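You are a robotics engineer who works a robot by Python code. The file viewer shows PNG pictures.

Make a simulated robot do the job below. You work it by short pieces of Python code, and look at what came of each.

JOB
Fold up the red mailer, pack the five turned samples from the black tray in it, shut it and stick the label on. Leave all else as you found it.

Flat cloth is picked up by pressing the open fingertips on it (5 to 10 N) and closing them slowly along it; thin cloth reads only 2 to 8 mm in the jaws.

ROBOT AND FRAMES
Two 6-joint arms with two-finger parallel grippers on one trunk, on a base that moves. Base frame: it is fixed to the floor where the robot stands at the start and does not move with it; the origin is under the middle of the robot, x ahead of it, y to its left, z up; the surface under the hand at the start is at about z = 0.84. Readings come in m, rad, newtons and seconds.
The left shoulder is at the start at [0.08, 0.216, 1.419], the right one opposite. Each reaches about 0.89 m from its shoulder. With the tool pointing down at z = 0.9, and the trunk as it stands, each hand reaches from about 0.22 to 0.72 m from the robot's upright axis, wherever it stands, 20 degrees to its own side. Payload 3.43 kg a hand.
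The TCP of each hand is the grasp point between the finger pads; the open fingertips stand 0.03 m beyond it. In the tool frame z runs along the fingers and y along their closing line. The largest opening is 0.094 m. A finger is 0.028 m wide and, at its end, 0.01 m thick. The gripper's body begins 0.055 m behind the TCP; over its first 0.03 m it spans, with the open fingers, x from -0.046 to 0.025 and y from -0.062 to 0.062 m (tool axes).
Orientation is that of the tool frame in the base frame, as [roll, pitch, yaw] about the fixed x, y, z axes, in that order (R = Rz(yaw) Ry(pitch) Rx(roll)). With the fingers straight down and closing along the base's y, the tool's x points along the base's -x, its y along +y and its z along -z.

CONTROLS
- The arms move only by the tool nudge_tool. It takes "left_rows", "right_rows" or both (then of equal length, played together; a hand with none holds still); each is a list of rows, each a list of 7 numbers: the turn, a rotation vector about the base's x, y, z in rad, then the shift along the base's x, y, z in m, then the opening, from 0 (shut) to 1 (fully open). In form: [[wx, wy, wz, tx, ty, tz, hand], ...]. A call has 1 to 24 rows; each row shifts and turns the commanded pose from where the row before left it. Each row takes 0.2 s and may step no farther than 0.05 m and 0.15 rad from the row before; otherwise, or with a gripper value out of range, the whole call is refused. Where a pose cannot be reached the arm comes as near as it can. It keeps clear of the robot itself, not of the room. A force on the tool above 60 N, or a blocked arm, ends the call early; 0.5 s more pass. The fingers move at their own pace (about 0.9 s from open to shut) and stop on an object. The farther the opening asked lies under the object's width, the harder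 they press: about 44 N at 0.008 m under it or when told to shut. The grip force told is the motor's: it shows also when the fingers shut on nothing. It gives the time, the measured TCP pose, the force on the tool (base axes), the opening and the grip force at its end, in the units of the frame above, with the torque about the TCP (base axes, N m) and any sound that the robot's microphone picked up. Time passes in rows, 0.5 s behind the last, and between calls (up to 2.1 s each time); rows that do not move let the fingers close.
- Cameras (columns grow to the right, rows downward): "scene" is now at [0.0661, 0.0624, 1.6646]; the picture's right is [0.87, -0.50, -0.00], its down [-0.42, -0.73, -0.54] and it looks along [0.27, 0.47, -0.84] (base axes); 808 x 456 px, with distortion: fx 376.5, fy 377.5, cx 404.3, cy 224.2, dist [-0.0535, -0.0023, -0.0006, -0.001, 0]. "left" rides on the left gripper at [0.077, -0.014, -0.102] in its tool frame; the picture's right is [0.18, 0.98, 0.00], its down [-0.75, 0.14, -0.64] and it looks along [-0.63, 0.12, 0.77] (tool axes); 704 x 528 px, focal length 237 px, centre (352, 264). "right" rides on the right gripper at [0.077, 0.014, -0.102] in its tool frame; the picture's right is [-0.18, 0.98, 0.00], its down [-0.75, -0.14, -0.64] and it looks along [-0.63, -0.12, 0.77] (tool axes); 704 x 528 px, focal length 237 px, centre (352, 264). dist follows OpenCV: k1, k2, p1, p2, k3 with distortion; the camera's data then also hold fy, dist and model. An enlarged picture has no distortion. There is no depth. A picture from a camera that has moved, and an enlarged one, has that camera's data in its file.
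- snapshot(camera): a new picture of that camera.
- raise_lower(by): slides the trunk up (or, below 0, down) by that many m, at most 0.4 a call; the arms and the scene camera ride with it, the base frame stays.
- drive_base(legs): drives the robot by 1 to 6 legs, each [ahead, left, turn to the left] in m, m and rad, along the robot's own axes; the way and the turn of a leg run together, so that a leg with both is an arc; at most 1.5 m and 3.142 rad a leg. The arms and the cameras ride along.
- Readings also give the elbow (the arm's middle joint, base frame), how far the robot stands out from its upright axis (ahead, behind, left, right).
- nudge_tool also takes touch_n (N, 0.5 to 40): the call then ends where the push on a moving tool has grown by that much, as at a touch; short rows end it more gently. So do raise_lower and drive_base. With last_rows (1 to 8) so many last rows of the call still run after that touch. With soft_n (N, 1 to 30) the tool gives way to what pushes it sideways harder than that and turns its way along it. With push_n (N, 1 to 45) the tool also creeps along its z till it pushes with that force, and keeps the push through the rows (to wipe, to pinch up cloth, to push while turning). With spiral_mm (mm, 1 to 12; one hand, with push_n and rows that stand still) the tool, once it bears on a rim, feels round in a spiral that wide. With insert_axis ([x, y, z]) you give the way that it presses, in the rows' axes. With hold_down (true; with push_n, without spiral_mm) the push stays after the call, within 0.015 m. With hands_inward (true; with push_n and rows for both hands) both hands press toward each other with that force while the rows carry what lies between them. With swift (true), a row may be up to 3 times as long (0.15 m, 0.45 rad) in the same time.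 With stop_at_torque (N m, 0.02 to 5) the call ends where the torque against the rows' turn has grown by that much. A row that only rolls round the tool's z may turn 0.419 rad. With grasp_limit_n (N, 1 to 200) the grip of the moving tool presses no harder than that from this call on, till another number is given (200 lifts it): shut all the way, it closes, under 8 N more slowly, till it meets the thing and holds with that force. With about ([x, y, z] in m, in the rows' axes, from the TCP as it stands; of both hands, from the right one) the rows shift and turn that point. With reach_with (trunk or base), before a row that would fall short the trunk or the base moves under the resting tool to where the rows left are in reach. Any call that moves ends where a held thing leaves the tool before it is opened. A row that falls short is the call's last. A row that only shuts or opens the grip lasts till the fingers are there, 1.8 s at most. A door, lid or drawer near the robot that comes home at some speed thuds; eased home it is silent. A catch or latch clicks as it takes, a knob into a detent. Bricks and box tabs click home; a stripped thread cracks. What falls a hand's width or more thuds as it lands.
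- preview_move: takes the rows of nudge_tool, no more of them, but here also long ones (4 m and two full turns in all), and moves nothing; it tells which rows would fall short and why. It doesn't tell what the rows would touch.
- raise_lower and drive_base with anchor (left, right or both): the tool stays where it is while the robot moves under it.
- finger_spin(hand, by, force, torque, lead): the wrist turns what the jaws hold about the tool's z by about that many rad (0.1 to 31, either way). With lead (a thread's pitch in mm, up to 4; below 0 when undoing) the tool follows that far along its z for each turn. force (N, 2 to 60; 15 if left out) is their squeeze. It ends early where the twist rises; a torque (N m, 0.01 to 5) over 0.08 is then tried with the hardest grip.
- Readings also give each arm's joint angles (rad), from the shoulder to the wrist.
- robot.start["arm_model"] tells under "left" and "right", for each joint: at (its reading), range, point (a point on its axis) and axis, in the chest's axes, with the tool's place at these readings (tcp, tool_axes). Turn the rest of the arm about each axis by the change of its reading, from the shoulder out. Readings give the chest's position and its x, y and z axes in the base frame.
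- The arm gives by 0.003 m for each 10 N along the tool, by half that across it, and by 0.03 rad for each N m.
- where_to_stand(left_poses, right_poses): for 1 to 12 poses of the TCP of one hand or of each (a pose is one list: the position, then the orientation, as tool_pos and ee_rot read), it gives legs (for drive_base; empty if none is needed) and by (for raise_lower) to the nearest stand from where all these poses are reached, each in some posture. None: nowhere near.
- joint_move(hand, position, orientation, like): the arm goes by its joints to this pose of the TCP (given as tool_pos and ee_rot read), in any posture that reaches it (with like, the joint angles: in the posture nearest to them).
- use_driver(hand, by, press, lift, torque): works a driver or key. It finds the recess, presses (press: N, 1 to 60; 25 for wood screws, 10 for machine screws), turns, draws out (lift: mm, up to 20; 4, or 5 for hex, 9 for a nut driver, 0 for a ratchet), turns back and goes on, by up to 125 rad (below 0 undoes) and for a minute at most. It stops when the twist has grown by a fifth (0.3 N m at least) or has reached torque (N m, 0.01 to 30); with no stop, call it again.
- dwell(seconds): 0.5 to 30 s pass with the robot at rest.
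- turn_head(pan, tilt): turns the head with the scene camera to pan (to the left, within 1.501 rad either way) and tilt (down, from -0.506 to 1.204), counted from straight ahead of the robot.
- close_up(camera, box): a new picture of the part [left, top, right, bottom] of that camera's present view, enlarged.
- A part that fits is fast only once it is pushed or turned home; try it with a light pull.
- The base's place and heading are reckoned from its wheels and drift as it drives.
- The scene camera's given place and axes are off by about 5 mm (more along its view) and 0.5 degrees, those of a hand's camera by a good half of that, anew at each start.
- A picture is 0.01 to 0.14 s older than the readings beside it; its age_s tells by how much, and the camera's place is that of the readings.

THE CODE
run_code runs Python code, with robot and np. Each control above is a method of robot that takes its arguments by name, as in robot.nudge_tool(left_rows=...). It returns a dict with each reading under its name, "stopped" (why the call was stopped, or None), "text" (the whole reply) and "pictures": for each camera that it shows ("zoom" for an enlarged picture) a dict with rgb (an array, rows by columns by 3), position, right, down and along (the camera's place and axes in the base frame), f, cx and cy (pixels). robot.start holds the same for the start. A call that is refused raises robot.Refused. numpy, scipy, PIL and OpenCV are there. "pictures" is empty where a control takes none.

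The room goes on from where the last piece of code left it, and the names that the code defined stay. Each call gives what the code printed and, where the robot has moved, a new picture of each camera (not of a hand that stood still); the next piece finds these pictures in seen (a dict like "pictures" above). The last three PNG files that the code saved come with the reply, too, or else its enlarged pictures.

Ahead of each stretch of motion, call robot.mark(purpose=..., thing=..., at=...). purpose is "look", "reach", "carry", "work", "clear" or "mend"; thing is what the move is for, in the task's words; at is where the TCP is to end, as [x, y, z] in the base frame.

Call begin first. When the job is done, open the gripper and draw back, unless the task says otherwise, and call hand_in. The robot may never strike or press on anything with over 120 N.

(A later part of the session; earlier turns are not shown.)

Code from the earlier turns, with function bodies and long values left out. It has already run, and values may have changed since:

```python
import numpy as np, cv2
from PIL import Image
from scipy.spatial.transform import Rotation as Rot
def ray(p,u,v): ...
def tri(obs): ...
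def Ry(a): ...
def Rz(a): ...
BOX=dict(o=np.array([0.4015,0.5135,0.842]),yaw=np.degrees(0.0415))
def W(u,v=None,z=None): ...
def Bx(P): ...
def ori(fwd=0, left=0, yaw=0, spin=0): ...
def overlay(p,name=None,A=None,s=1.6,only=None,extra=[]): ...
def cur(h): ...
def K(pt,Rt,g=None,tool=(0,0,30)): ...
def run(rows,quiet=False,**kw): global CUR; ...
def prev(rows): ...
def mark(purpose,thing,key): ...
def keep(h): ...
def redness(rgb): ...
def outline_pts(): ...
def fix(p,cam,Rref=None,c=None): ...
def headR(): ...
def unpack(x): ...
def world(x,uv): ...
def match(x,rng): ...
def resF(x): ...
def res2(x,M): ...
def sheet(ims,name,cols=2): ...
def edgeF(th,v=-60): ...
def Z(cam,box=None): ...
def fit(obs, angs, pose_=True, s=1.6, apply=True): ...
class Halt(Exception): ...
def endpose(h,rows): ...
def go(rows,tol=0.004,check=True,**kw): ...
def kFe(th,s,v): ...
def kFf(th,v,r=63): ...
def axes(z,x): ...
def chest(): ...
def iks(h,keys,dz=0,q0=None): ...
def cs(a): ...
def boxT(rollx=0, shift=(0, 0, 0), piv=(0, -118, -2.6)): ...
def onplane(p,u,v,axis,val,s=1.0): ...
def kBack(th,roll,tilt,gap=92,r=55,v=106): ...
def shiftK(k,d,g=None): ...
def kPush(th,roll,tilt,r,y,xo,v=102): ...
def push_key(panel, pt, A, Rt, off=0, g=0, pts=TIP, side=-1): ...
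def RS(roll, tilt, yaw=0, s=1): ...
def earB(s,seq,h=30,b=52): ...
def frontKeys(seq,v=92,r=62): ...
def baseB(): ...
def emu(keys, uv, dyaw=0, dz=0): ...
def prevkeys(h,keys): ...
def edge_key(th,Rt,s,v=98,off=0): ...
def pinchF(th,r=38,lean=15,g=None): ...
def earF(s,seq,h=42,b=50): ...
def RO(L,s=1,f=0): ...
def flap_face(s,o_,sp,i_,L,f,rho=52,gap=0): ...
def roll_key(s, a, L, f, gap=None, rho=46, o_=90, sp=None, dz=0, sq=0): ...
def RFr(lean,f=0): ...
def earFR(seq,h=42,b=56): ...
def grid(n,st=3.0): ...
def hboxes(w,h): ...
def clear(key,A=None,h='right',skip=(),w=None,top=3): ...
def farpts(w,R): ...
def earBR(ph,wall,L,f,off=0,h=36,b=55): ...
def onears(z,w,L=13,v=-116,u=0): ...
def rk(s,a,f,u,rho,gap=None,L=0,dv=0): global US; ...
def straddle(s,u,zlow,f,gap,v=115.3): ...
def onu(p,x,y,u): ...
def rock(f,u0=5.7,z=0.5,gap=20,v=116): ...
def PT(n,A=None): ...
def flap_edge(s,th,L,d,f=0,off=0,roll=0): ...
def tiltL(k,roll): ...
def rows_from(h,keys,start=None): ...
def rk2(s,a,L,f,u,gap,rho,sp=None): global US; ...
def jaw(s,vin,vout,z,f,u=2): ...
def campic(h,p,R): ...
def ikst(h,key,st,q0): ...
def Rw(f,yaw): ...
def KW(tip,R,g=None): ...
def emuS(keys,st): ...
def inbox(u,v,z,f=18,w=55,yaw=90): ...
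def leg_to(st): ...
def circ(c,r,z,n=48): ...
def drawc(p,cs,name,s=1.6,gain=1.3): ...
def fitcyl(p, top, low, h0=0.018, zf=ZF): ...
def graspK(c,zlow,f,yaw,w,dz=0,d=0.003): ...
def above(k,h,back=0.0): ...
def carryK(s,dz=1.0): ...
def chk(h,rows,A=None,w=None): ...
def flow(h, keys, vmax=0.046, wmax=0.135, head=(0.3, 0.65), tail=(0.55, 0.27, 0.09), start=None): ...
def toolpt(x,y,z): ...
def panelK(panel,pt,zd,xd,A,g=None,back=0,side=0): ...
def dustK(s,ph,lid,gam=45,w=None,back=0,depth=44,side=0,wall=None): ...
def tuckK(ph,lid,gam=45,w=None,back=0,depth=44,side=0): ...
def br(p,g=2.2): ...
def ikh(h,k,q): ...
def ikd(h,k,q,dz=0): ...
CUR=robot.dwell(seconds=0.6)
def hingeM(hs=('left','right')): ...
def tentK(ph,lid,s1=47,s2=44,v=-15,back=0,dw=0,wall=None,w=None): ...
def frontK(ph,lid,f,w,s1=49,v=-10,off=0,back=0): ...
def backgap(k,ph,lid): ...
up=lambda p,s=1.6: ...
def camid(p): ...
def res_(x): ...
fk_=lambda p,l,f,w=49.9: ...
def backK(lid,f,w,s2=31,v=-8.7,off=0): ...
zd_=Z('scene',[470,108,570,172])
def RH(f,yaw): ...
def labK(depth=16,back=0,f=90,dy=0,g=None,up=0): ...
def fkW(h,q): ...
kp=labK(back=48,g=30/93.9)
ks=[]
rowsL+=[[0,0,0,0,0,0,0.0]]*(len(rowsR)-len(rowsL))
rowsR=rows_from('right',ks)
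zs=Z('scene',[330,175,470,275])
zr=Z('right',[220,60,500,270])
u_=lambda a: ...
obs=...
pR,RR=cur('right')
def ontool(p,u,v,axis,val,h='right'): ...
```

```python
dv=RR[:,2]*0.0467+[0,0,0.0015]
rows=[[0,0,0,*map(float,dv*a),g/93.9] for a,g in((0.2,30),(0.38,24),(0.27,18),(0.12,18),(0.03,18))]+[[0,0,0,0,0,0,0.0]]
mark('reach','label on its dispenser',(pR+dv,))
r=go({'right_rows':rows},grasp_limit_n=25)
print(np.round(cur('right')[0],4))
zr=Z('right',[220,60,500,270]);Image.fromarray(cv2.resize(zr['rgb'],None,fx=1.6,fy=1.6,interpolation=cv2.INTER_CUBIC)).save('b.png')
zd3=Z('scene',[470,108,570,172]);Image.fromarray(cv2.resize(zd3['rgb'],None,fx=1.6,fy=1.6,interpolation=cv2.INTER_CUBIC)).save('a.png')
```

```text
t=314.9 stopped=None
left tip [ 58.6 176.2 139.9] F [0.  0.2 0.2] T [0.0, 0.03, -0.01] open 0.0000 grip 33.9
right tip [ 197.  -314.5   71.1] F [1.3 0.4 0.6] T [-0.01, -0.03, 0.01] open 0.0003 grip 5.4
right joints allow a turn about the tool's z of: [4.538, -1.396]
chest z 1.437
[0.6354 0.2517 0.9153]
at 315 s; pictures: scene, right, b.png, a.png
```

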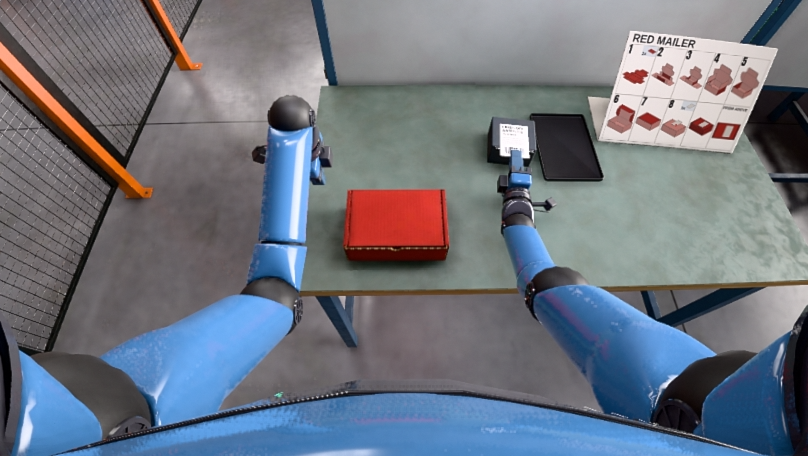

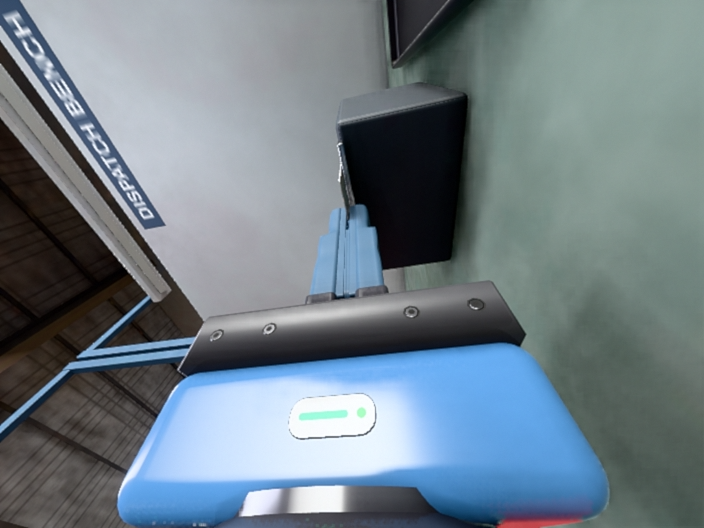

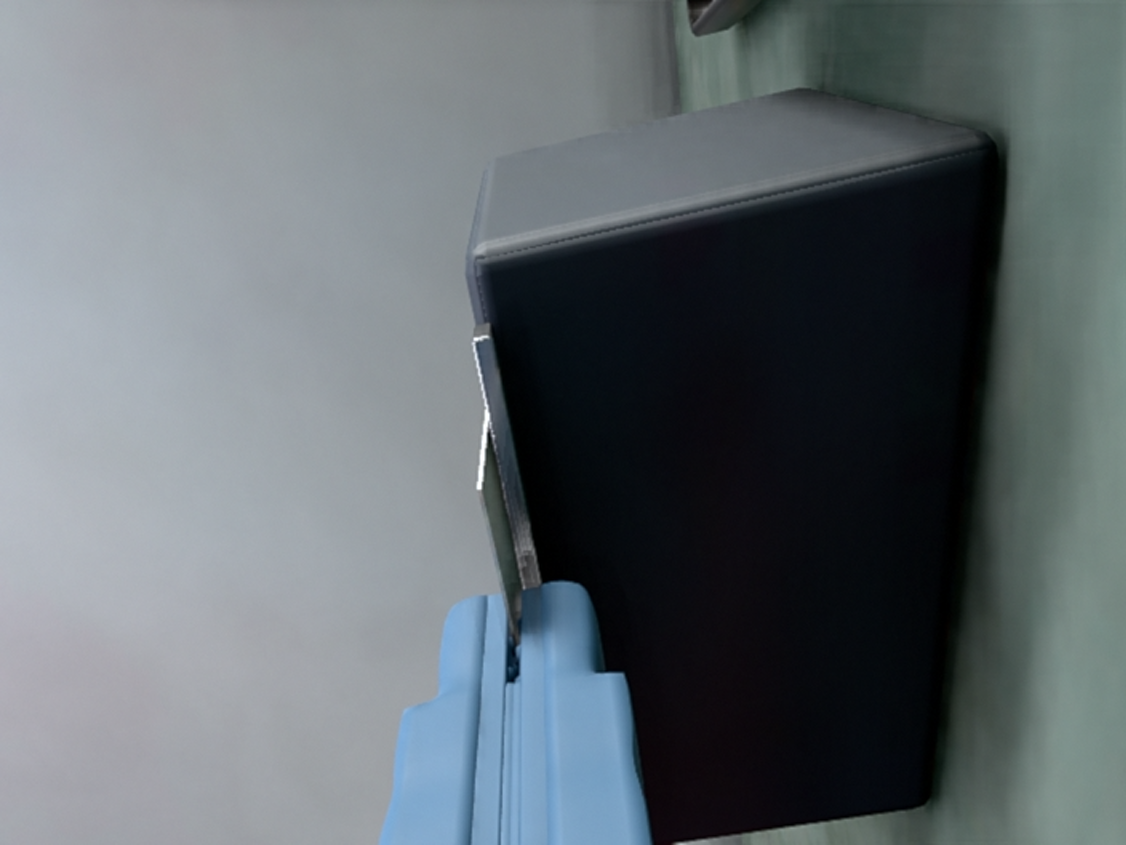

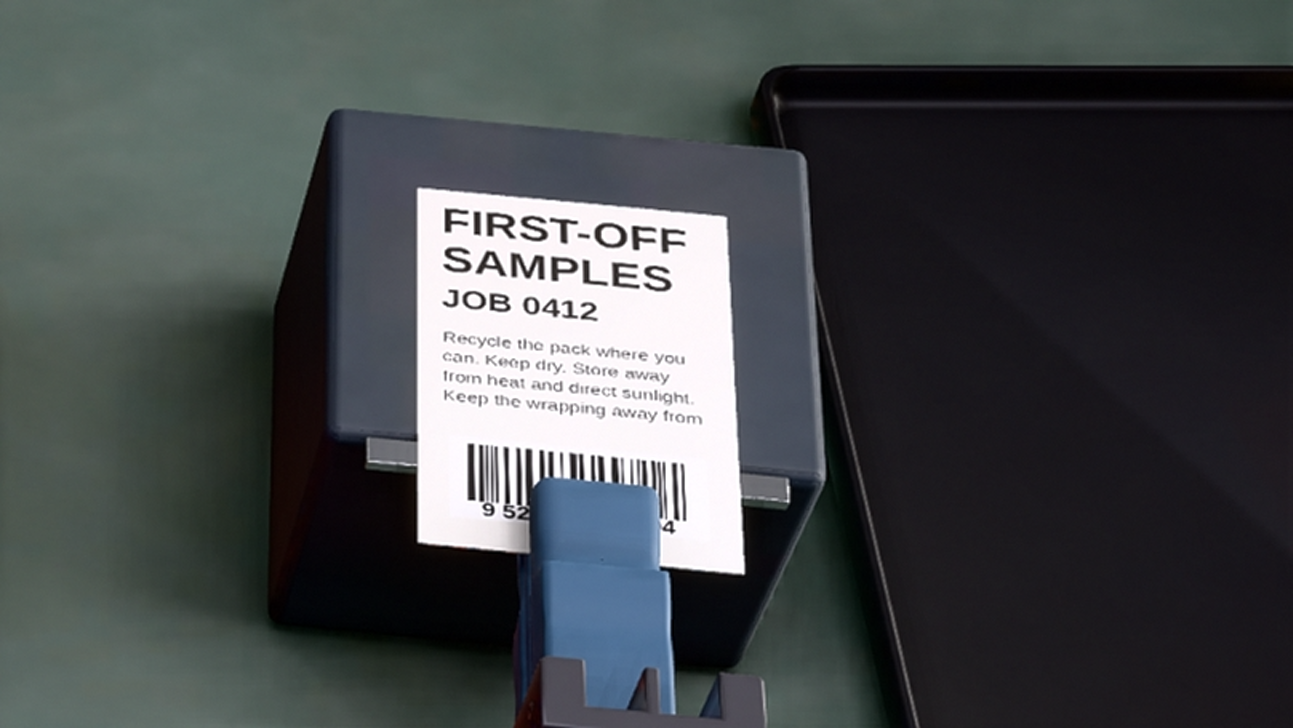

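```python
pR,RR=cur('right');zt=RR[:,2]
steps=[(0,0),(3,2),(7,6),(11,11),(12,13),(9,10),(4,4)]
rows=[[0,0,0,*map(float,-zt*a/1000+np.array([0,0,b/1000])),0.0] for a,b in steps]
mark('carry','label',(pR-zt*0.046+[0,0,0.046],))
r=go({'right_rows':rows})
print(np.round(cur('right')[0],4))
zr=Z('right',[220,20,500,230]);Image.fromarray(cv2.resize(zr['rgb'],None,fx=1.6,fy=1.6,interpolation=cv2.INTER_CUBIC)).save('b.png')
zd3=Z('scene',[470,108,580,180]);Image.fromarray(cv2.resize(zd3['rgb'],None,fx=1.6,fy=1.6,interpolation=cv2.INTER_CUBIC)).save('a.png')
```

```text
t=316.6 stopped=None
left tip [ 58.6 176.2 140. ] F [-0.4 -0.7  0.3] T [0.01, -0.04, 0.0] open 0.0000 grip 34.0
right tip [ 152.2 -308.1  116.7] F [ 0.3  0.4 -0.4] T [0.01, 0.01, -0.03] open 0.0002 grip 5.3
right joints allow a turn about the tool's z of: [4.538, -1.396]
chest z 1.437
[0.5902 0.2552 0.9609]
at 317 s; pictures: scene, right, b.png, a.png
```

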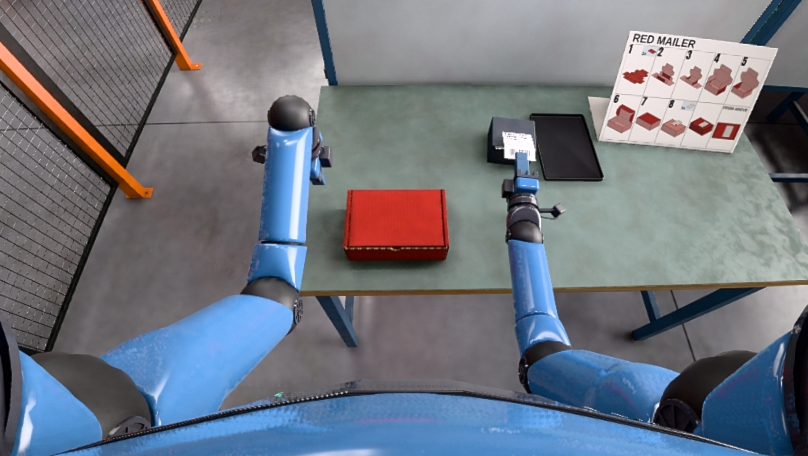

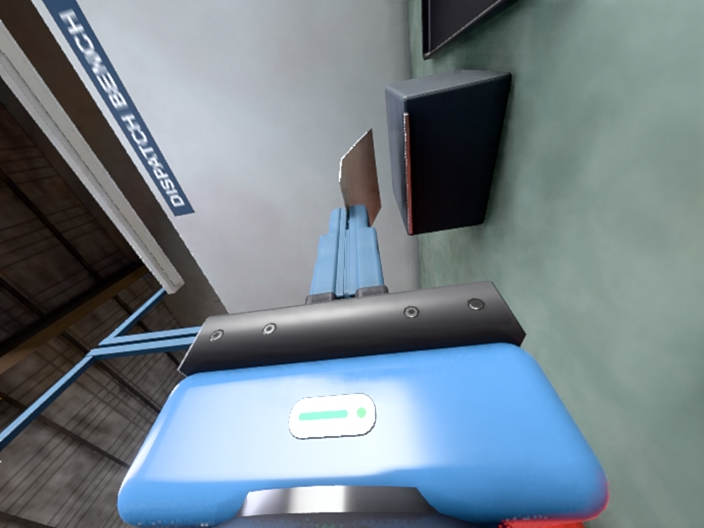

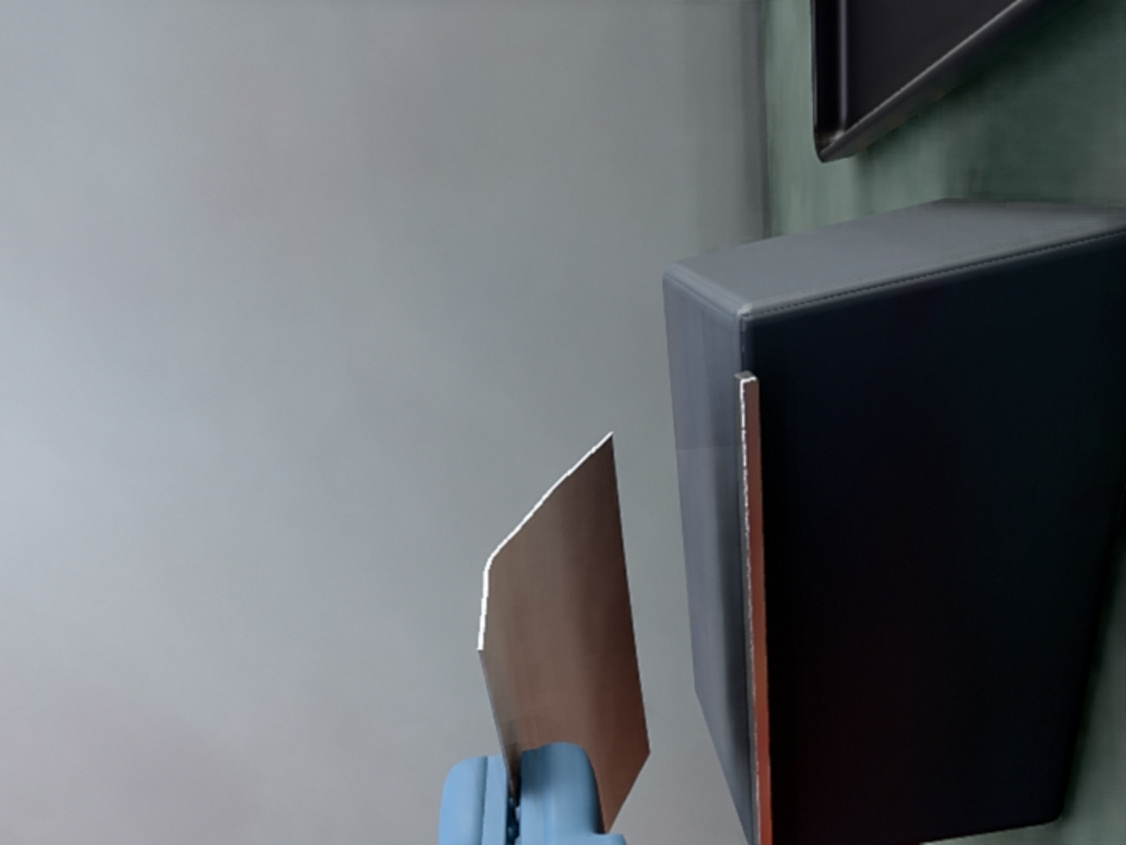

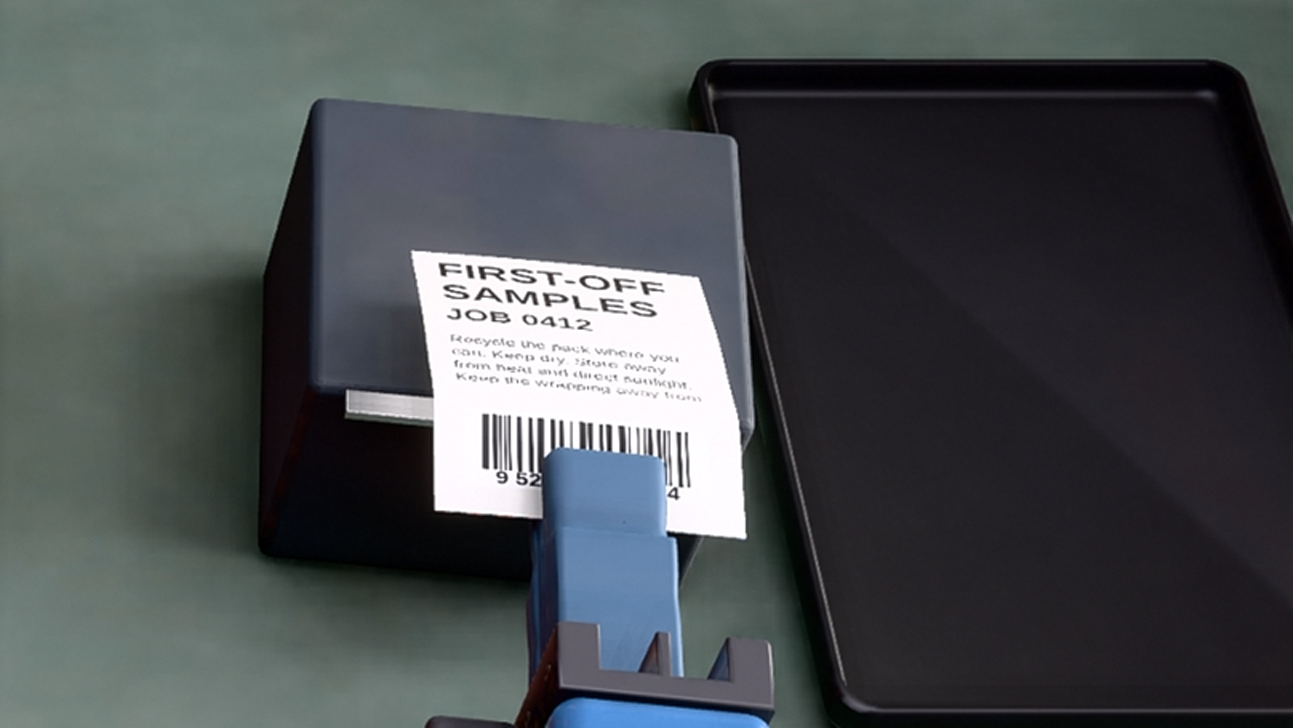

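```python
pR,RR=cur('right')
LT={}
for nm,(a,b),(e,f) in(('FR',(480,651),(746,539)),('BR',(612,432),(698,278)),('BL',(650,752),(411,251)),('kinkR',(487,563),(738,424))):
    X,er=tri([(zr,u_(a),u_(b)),(zd3,u_(e),u_(f))]);LT[nm]=(X-pR)@RR*1000;print(nm,np.round(X,4),np.round(np.array(er)*1000,1),'tool',np.round(LT[nm],1))
print('FL',ontool(zd3,435,511,1,-0.3),'FR',ontool(zd3,746,539,1,-0.3))
zz=Z('right',[310,110,410,230]);Image.fromarray(cv2.resize(zz['rgb'],None,fx=1.6,fy=1.6,interpolation=cv2.INTER_CUBIC)).save('b.png')
print([ontool(zr,u,v,0,37.5).tolist() for u,v in((480,651),(484,590),(487,563),(500,545),(520,521),(555,484),(580,461),(612,432))])
```

```text
FR [0.6011 0.2166 0.9609] [0.7 0.7] tool [37.7  0.  13.5]
BR [0.7114 0.2085 0.9353] [0.3 0.3] tool [ 38.   24.9 124.3]
BL [0.7173 0.2841 0.9349] [0.1 0.1] tool [-37.8  25.1 124.9]
kinkR [0.6382 0.2142 0.9609] [0.5 0.5] tool [37.5 -0.2 50.8]
FL [-38.   -0.3  12.9] FR [38.3 -0.3 13.7]
[[37.5, 0.4, 12.6], [37.5, 0.2, 36.3], [37.5, 0.2, 49.2], [37.5, 2.1, 57.6], [37.5, 5.3, 69.6], [37.5, 11.9, 90.3], [37.5, 17.3, 104.7], [37.5, 25.1, 125.3]]
at 317 s; pictures: b.png
```

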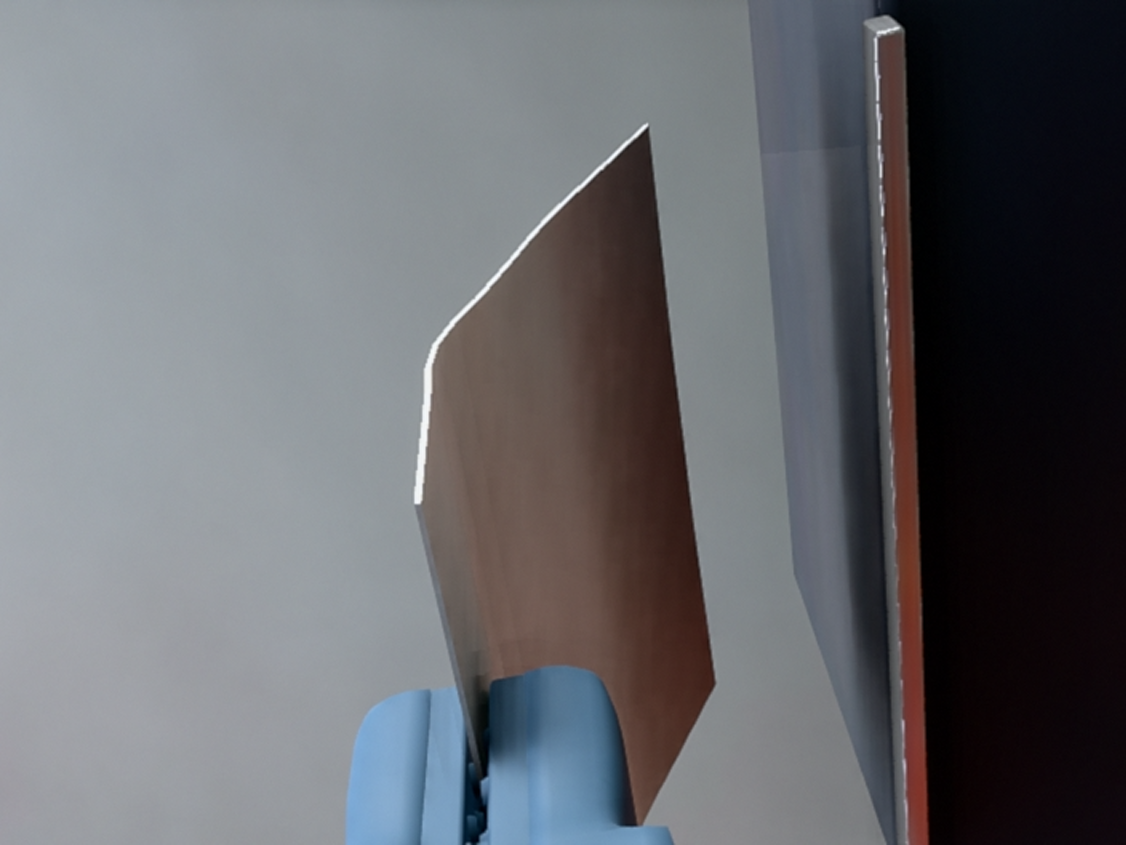

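```python
qR=np.array(CUR['right_joint angles']);print(qR);c,C=chest()
zl_=lambda u:78.5-(76-u)*0.0384
UE,VL=57.0,-20.0
def layK(al,f,g=0,dz=0):
    ca,sa=cs(al);return K((UE-76.5*ca,VL,zl_(UE)+0.3+76.5*sa+dz),ori(f,0,0,90),g,(0,0,51.5))
for al,f in((40,78),(30,78),(15,76),(1,75)):
    k=layK(al,f);q,e=ikd('right',k,np.array([-0.8,0,0,1.5,-1.5,-0.8,0.0]));print(al,f,np.round(Bx(k[0]+k[1][:,2]*.03)),np.round(q,2),round(e,3),clear(k,top=2))
for tip,f,yw in(((0.60,0.257,0.975),84,-3.8),((0.57,0.26,0.99),78,-3.8),((0.54,0.29,1.0),74,-2),((0.49,0.38,1.0),74,0),((0.44,0.48,0.995),76,2.5)):
    k=KW(tip,RH(f,yw));q,e=ikd('right',k,np.array([0,0,0,1.5,-0.3,-0.3,-1.3]));print(tip,f,np.round(q,2),round(e,3))
```

```text
[ 0.119  0.159  0.     1.134  0.026  0.271 -1.599]
40 78 [-23. -20. 132.] [-0.78 -0.15  0.    1.69 -1.31 -0.78 -0.16] 0.0 [(42.6, 'front', 'palm'), (50.6, 'lid', 'f+tip')]
30 78 [-30. -20. 121.] [-0.79 -0.16  0.    1.66 -1.35 -0.79 -0.11] 0.0 [(40.1, 'front', 'f+'), (40.1, 'lid', 'f+tip')]
15 76 [-38. -20. 103.] [-0.81 -0.17  0.    1.63 -1.33 -0.8  -0.09] 0.0 [(22.5, 'front', 'f+'), (22.9, 'lid', 'f+tip')]
1 75 [-40. -20.  85.] [-0.81 -0.16  0.    1.58 -1.35 -0.79 -0.05] 0.0 [(5.0, 'front', 'f+'), (5.0, 'lid', 'f+tip')]
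(0.6, 0.257, 0.975) 84 [ 0.11  0.06  0.    1.37  0.31  0.03 -1.88] 0.0
(0.57, 0.26, 0.99) 78 [ 0.11 -0.03  0.    1.61 -0.06 -0.22 -1.51] 0.0
(0.54, 0.29, 1.0) 74 [ 0.04 -0.11  0.    1.77 -0.13 -0.37 -1.44] 0.0
(0.49, 0.38, 1.0) 74 [-0.26 -0.21  0.    1.86 -0.7  -0.48 -0.84] 0.0
(0.44, 0.48, 0.995) 76 [-0.63 -0.21  0.    1.83 -1.13 -0.7  -0.37] 0.0
at 317 s; pictures: none, as the robot has not moved
```

```python
Q=[[0.119,0.14,0,1.19,0.026,0.215,-1.599],[0.119,0.085,0,1.33,0.026,0.085,-1.599],[0.119,0.02,0,1.49,0.026,-0.07,-1.599],[0.10,-0.045,0,1.645,-0.01,-0.225,-1.565]]
pR,RR=cur('right');p_,R_=fkW('right',qR);dp=pR-p_
ks=[(fkW('right',np.array(q))[0]+dp,fkW('right',np.array(q))[1],0) for q in Q]
kh=layK(45,79)
keys=[KW((0.535,0.295,1.0),RH(76,-2),0),KW((0.487,0.385,1.005),RH(76,0.5),0),KW((0.445,0.48,0.995),RH(78,3),0),kh]
rows=rows_from('right',ks)+flow('right',keys,vmax=0.04,head=(0.9,),start=ks[-1][:2])
p,R=cur('right');q=qR.copy()
for r_ in rows:
    p=p+r_[3:6];R=Rot.from_rotvec(r_[:3]).as_matrix()@R;q,e=ikd('right',(p,R),q);print(np.round(p+R[:,2]*.03,3),round(np.degrees(np.arccos(-R[2,2]))),np.round(q,2),round(e,4))
prev({'right_rows':rows})
```

```text
[0.618 0.254 0.966] 89 [ 0.12  0.14  0.    1.19  0.02  0.22 -1.59] 0.0
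[0.606 0.255 0.977] 86 [ 0.12  0.09  0.    1.33  0.01  0.09 -1.59] 0.0
[0.588 0.257 0.988] 83 [ 0.12  0.02  0.    1.49  0.04 -0.07 -1.61] 0.0
[0.566 0.268 1.   ] 79 [ 0.1  -0.04  0.    1.64 -0.01 -0.22 -1.57] 0.0
[0.539 0.29  1.   ] 76 [ 0.04 -0.12  0.    1.75 -0.17 -0.3  -1.4 ] 0.0
[0.517 0.322 1.002] 76 [-0.05 -0.17  0.    1.81 -0.39 -0.34 -1.16] 0.0
[0.5   0.356 1.004] 76 [-0.17 -0.2   0.    1.85 -0.62 -0.39 -0.93] 0.0
[0.484 0.391 1.005] 76 [-0.29 -0.22  0.    1.86 -0.82 -0.46 -0.72] 0.0
[0.467 0.426 1.003] 77 [-0.42 -0.23  0.    1.86 -1.   -0.53 -0.53] 0.0
[0.452 0.461 0.998] 78 [-0.55 -0.22  0.    1.82 -1.14 -0.61 -0.38] 0.0
[0.44  0.497 0.991] 78 [-0.67 -0.19  0.    1.76 -1.25 -0.7  -0.25] 0.0
[0.434 0.517 0.985] 79 [-0.73 -0.16  0.    1.72 -1.3  -0.74 -0.19] 0.0
[0.432 0.526 0.981] 79 [-0.76 -0.15  0.    1.69 -1.32 -0.76 -0.16] 0.0
[0.431 0.529 0.98 ] 79 [-0.77 -0.14  0.    1.68 -1.33 -0.77 -0.15] 0.0
14 rows: every row is in reach
at 317 s; pictures: scene
```

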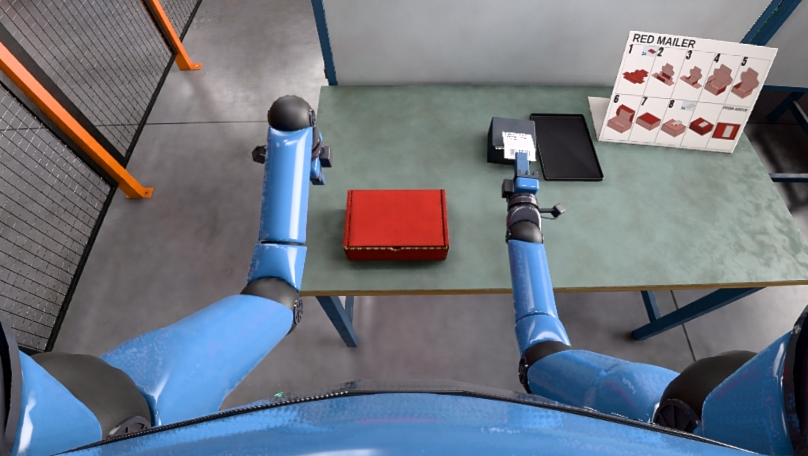

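```python
mark('carry','label',layK(1,75))
r=go({'right_rows':rows})
zr=Z('right',[240,40,520,250]);Image.fromarray(cv2.resize(zr['rgb'],None,fx=1.6,fy=1.6,interpolation=cv2.INTER_CUBIC)).save('b.png')
zs=Z('scene',[330,175,470,275])
TGT=W(np.array([[u,v,zl_(u)] for u,v in((UE,VL+37.5),(UE,VL-37.5),(UE-115,VL-37.5),(UE-115,VL+37.5))]))
Image.fromarray(overlay(zs,only=['lid'],extra=[TGT])).save('c.png')
```

```text
t=319.7 stopped=None
left tip [ 58.6 176.3 139.9] F [ 0.2 -0.2  1.3] T [-0.02, 0.02, -0.02] open 0.0000 grip 33.7
right tip [-18.2 -20.8 137.2] F [-0.4  0.5  0.2] T [0.04, -0.03, 0.01] open 0.0003 grip 5.4
right joints allow a turn about the tool's z of: [3.142, -2.793]
chest z 1.437
at 320 s; pictures: scene, right, b.png, c.png
```

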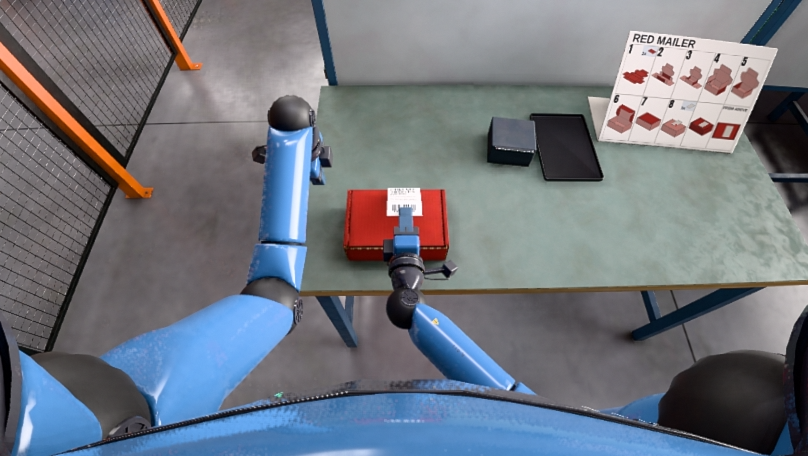

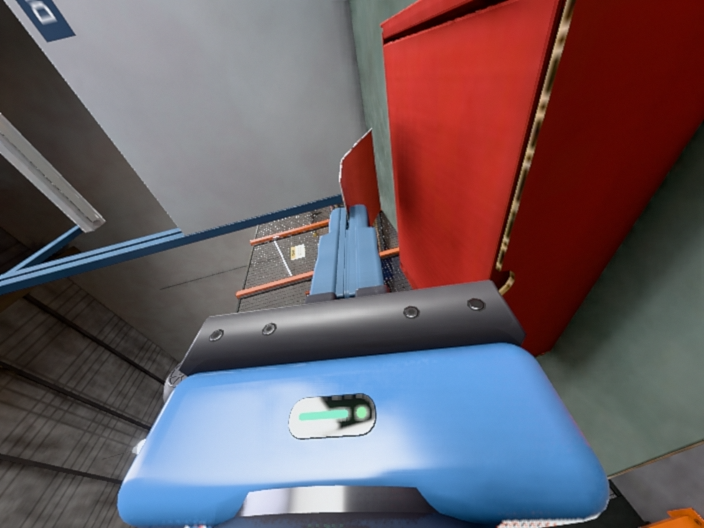

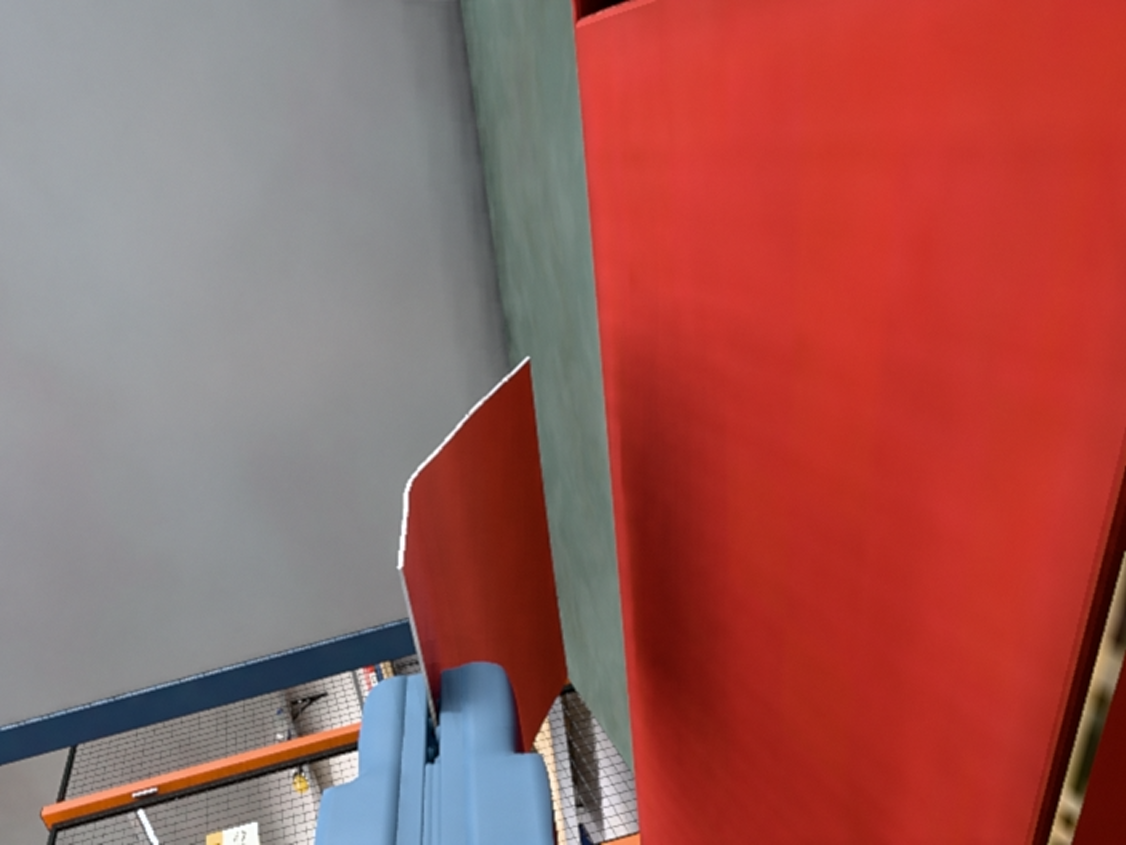

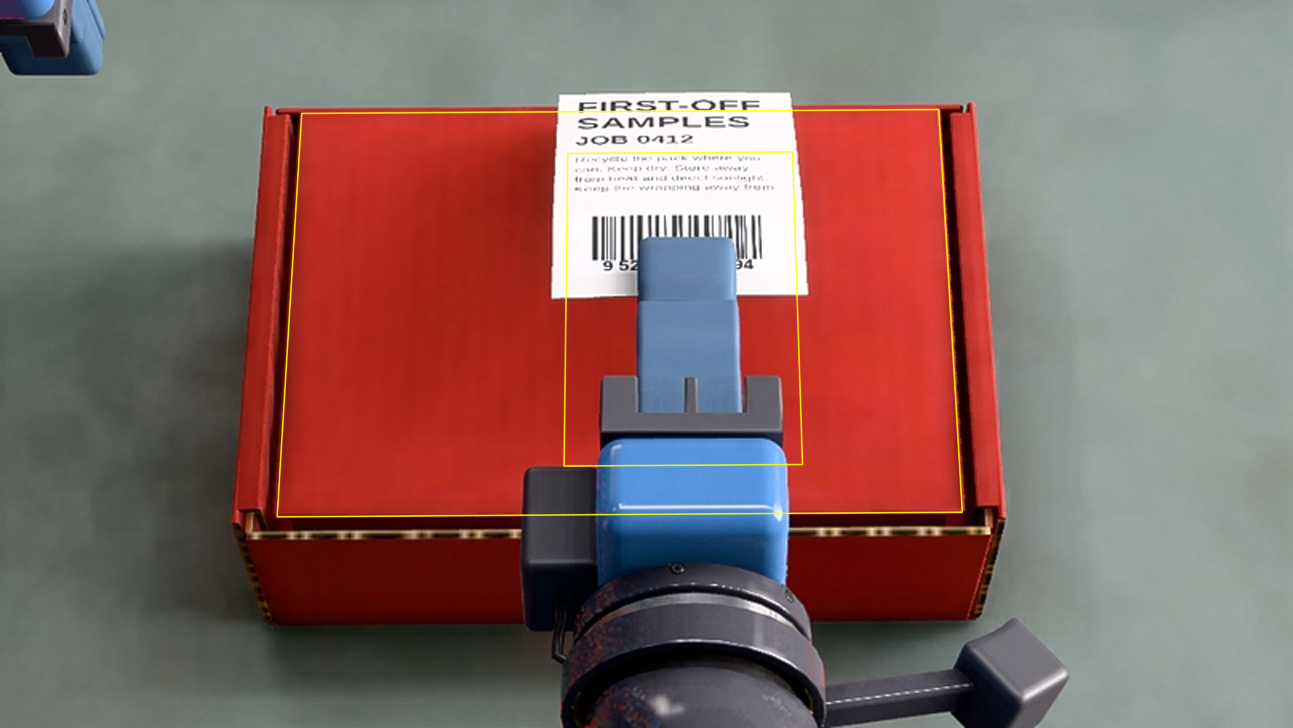

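```python
for nm,(a,b),(e,f) in(('FR',(401,569),(807,295)),('BR',(529,357),(791,93)),('BL',(567,682),(558,94)),('lid back right',(578,26),(941,106))):
    X,er=tri([(zr,u_(a),u_(b)),(zs,u_(e),u_(f))]);print(nm,np.round(Bx(X),1),np.round(np.array(er)*1000,1))
pR,RR=cur('right')
print([np.round(Bx(pR+RR@np.array(t)/1000),1).tolist() for t in((37.5,0,13.2),(-37.5,0,13.2),(37.5,24.5,124.3),(-37.5,24.5,124.3))])
print(onplane(zs,552,298,2,140.3,1.6),onplane(zs,807,295,2,140.3,1.6))
print(np.round(Rz(BOX['yaw']).T@RR,3))
zr2=Z('right',[440,0,660,165]);Image.fromarray(up(zr2)).save('b.png')
```

```text
FR [-35.7 -56.4 139.2] [0.6 0.6]
BR [ 68.4 -56.2  94.9] [0.8 0.8]
BL [68.3 20.4 95.3] [0.3 0.3]
lid back right [  75.8 -106.9   76.4] [1.6 1.6]
[[-34.9, -58.2, 140.3], [-34.6, 16.8, 140.5], [69.5, -58.5, 95.0], [69.8, 16.5, 95.2]]
[-36.5  18.9 140.3] [-36.1 -56.9 140.3]
[[-0.004 -0.191  0.982]
 [-1.     0.003 -0.003]
 [-0.002 -0.982 -0.191]]
at 320 s; pictures: b.png
```

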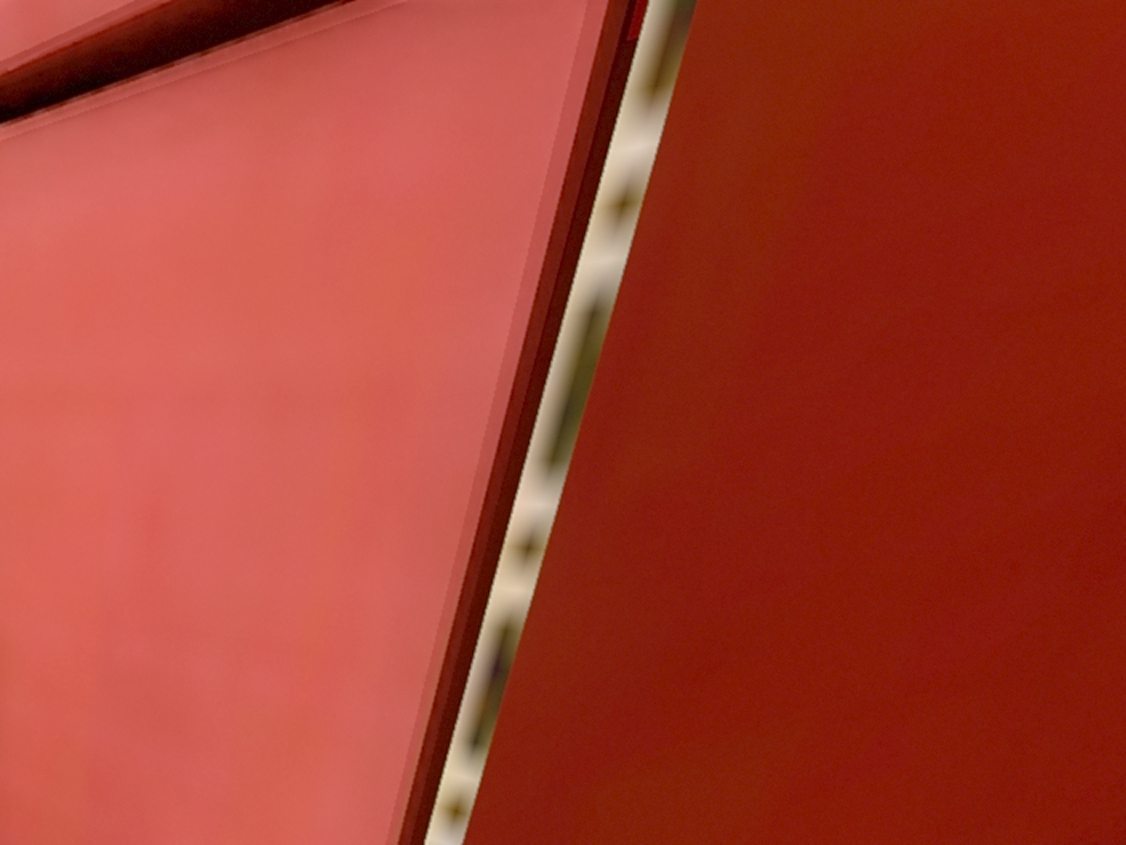

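```python
UE,VL=57.8,-21.2
seq=[(42,79),(36,78.6),(30,78),(24,77.4),(17,76.6),(10,75.8),(4.5,75.2),(1.5,75),(1,75)]
keys=[layK(a,f) for a,f in seq]
rows=rows_from('right',keys)
mark('carry','label',keys[-1])
r=go({'right_rows':rows})
zr=Z('right',[240,40,520,250]);Image.fromarray(cv2.resize(zr['rgb'],None,fx=1.6,fy=1.6,interpolation=cv2.INTER_CUBIC)).save('b.png')
zs=Z('scene',[330,175,470,275]);Image.fromarray(overlay(zs,only=['lid'],extra=[TGT])).save('c.png')
```

```text
t=321.9 stopped=None
left tip [ 58.6 176.2 139.9] F [ 0.   0.5 -0.5] T [-0.02, -0.01, -0.02] open 0.0000 grip 34.0
right tip [-39.7 -20.   83.7] F [0.  0.1 0.7] T [0.01, -0.01, 0.0] open 0.0003 grip 5.3
right joints allow a turn about the tool's z of: [2.967, -2.967]
chest z 1.437
at 322 s; pictures: scene, right, b.png, c.png
```

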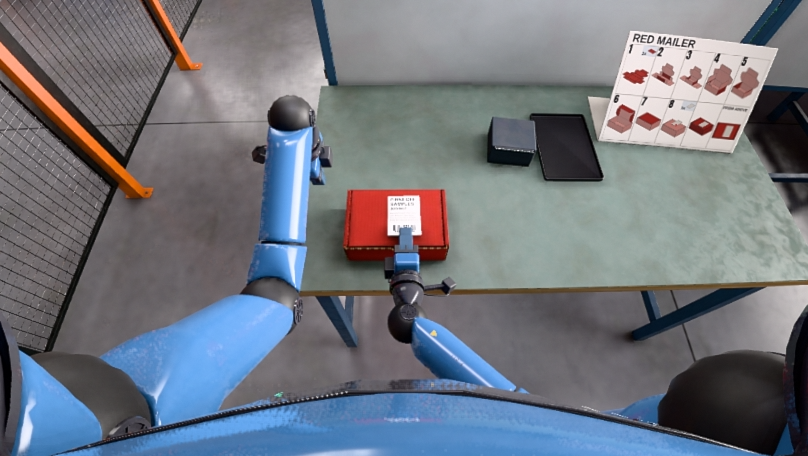

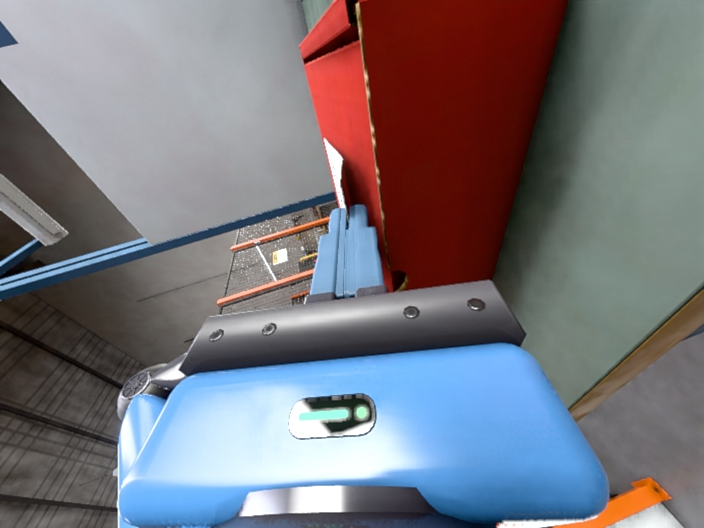

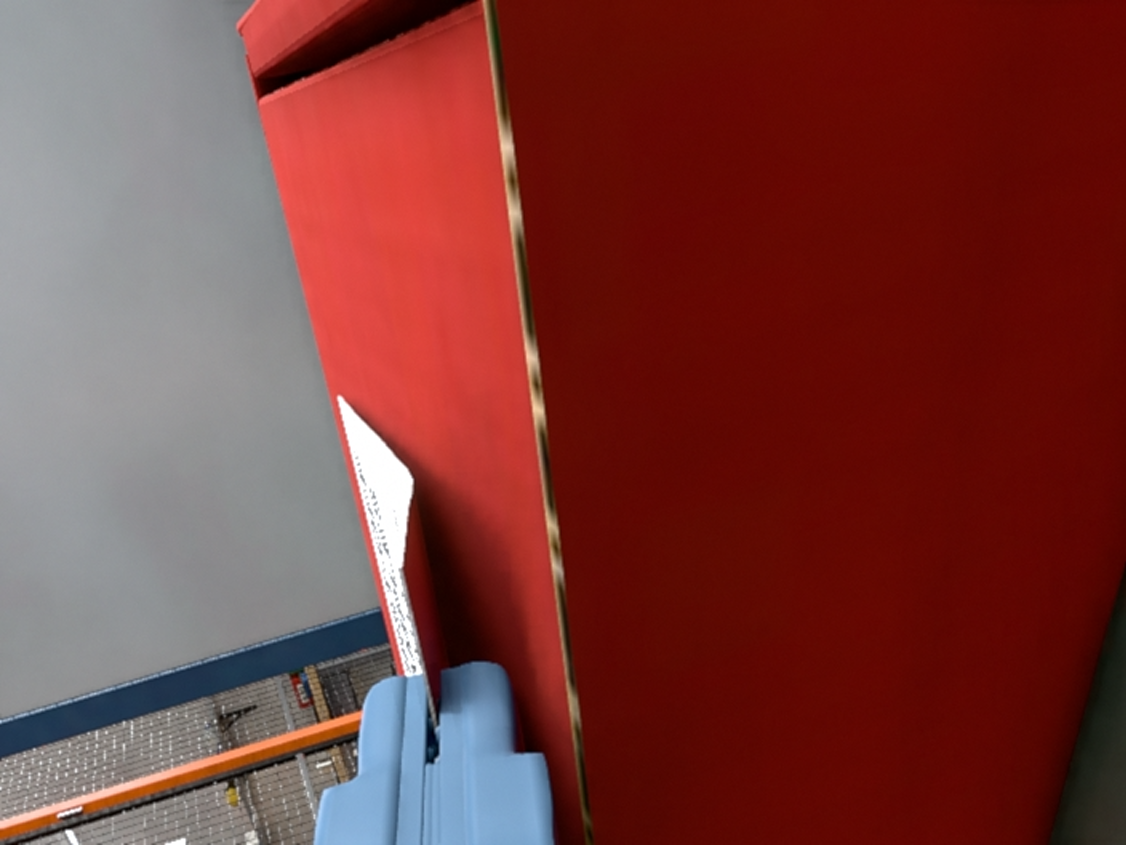

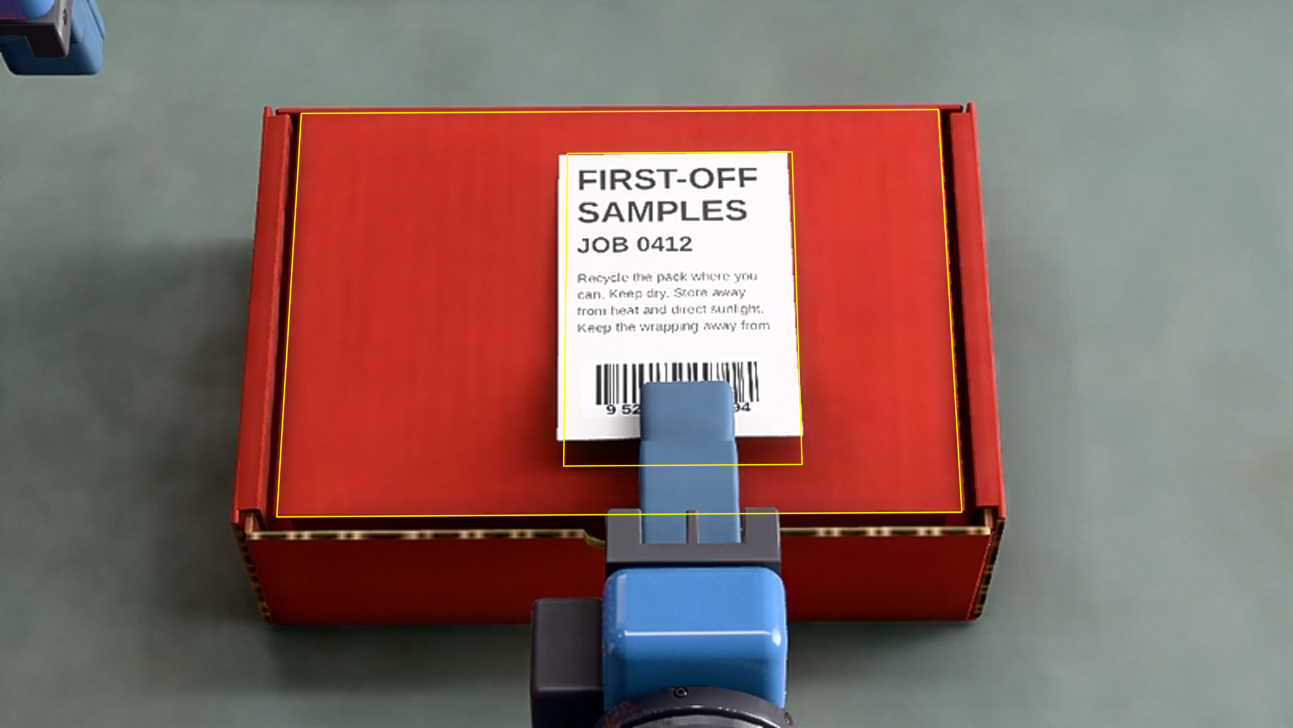

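```python
VC=-18.7;Rp=ori(2.2,0,0,0)
def pressK(u,h,g=0): return K((u,VC,zl_(u)+0.4+h),Rp,g)
keys=[K((52,95,132),ori(6,0,0,-48),0),K((42,10,112),ori(3,0,0,-8),0),pressK(38,4)]
rows=flow('left',keys,vmax=0.04,wmax=0.145,head=(0.5,),tail=(0.6,0.3,0.1))
iks('left',keys);print(len(rows),chk('left',rows));prev({'left_rows':rows+[[0,0,0,0,0,-0.005,0.0]]})
```

```text
left [ 49.  95. 162.] [-0.21  0.46  0.    1.49 -0.02 -1.84 -0.63] 0.0
   left [ 40.  10. 142.] [-0.37  0.53  0.    1.31 -0.02 -1.79  0.23] 0.0
   left [ 37. -19. 111.] [-0.42  0.55  0.    1.18 -0.02 -1.69  0.42] 0.0
14 [(12, 7.7, 'lid', 'f-tip'), (13, 4.8, 'lid', 'f+tip')]
15 rows: every row is in reach
at 322 s; pictures: scene
```

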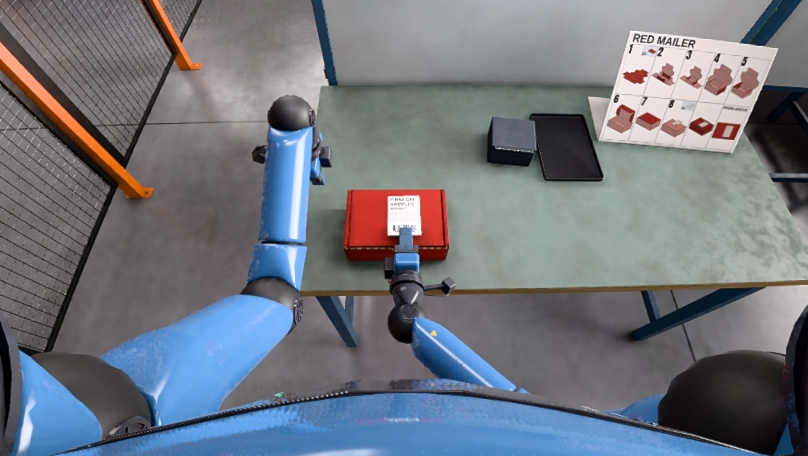

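```python
mark('reach','label on the lid',pressK(38,0))
r=go({'left_rows':rows})
mark('work','label on the lid',pressK(38,0))
WS=48/93.9
r=run({'left_rows':[[0,0,0,0,0,0,0.0]]*5+[[0,0,0,0,0,0,WS]]*3},push_n=10,hold_down=True)
zr=Z('right',[240,40,520,250]);Image.fromarray(cv2.resize(zr['rgb'],None,fx=1.6,fy=1.6,interpolation=cv2.INTER_CUBIC)).save('b.png')
```

```text
t=324.9 stopped=None
left tip [ 37.4 -18.5  80.2] F [ 0.5 -0.2  0.3] T [-0.01, 0.0, 0.03] open 0.0000 grip 34.2
right tip [-39.6 -20.   83.9] F [ 0.2  0.6 -1.1] T [0.01, 0.02, 0.0] open 0.0003 grip 5.1
left joints allow a turn about the tool's z of: [3.316, -2.443]
chest z 1.437
t=327.3 stopped=None
left tip [ 38.5 -22.1  75.6] F [-0.9 -3.2 10.7] T [0.05, 0.17, 0.12] open 0.0475 grip 0.0
right tip [-38.2 -20.7  85.2] F [ 1.5 -0.8 -0.9] T [-0.13, -0.03, 0.01] open 0.0003 grip 5.0
left joints allow a turn about the tool's z of: [3.316, -2.443]
chest z 1.438
at 327 s; pictures: scene, left, b.png
```

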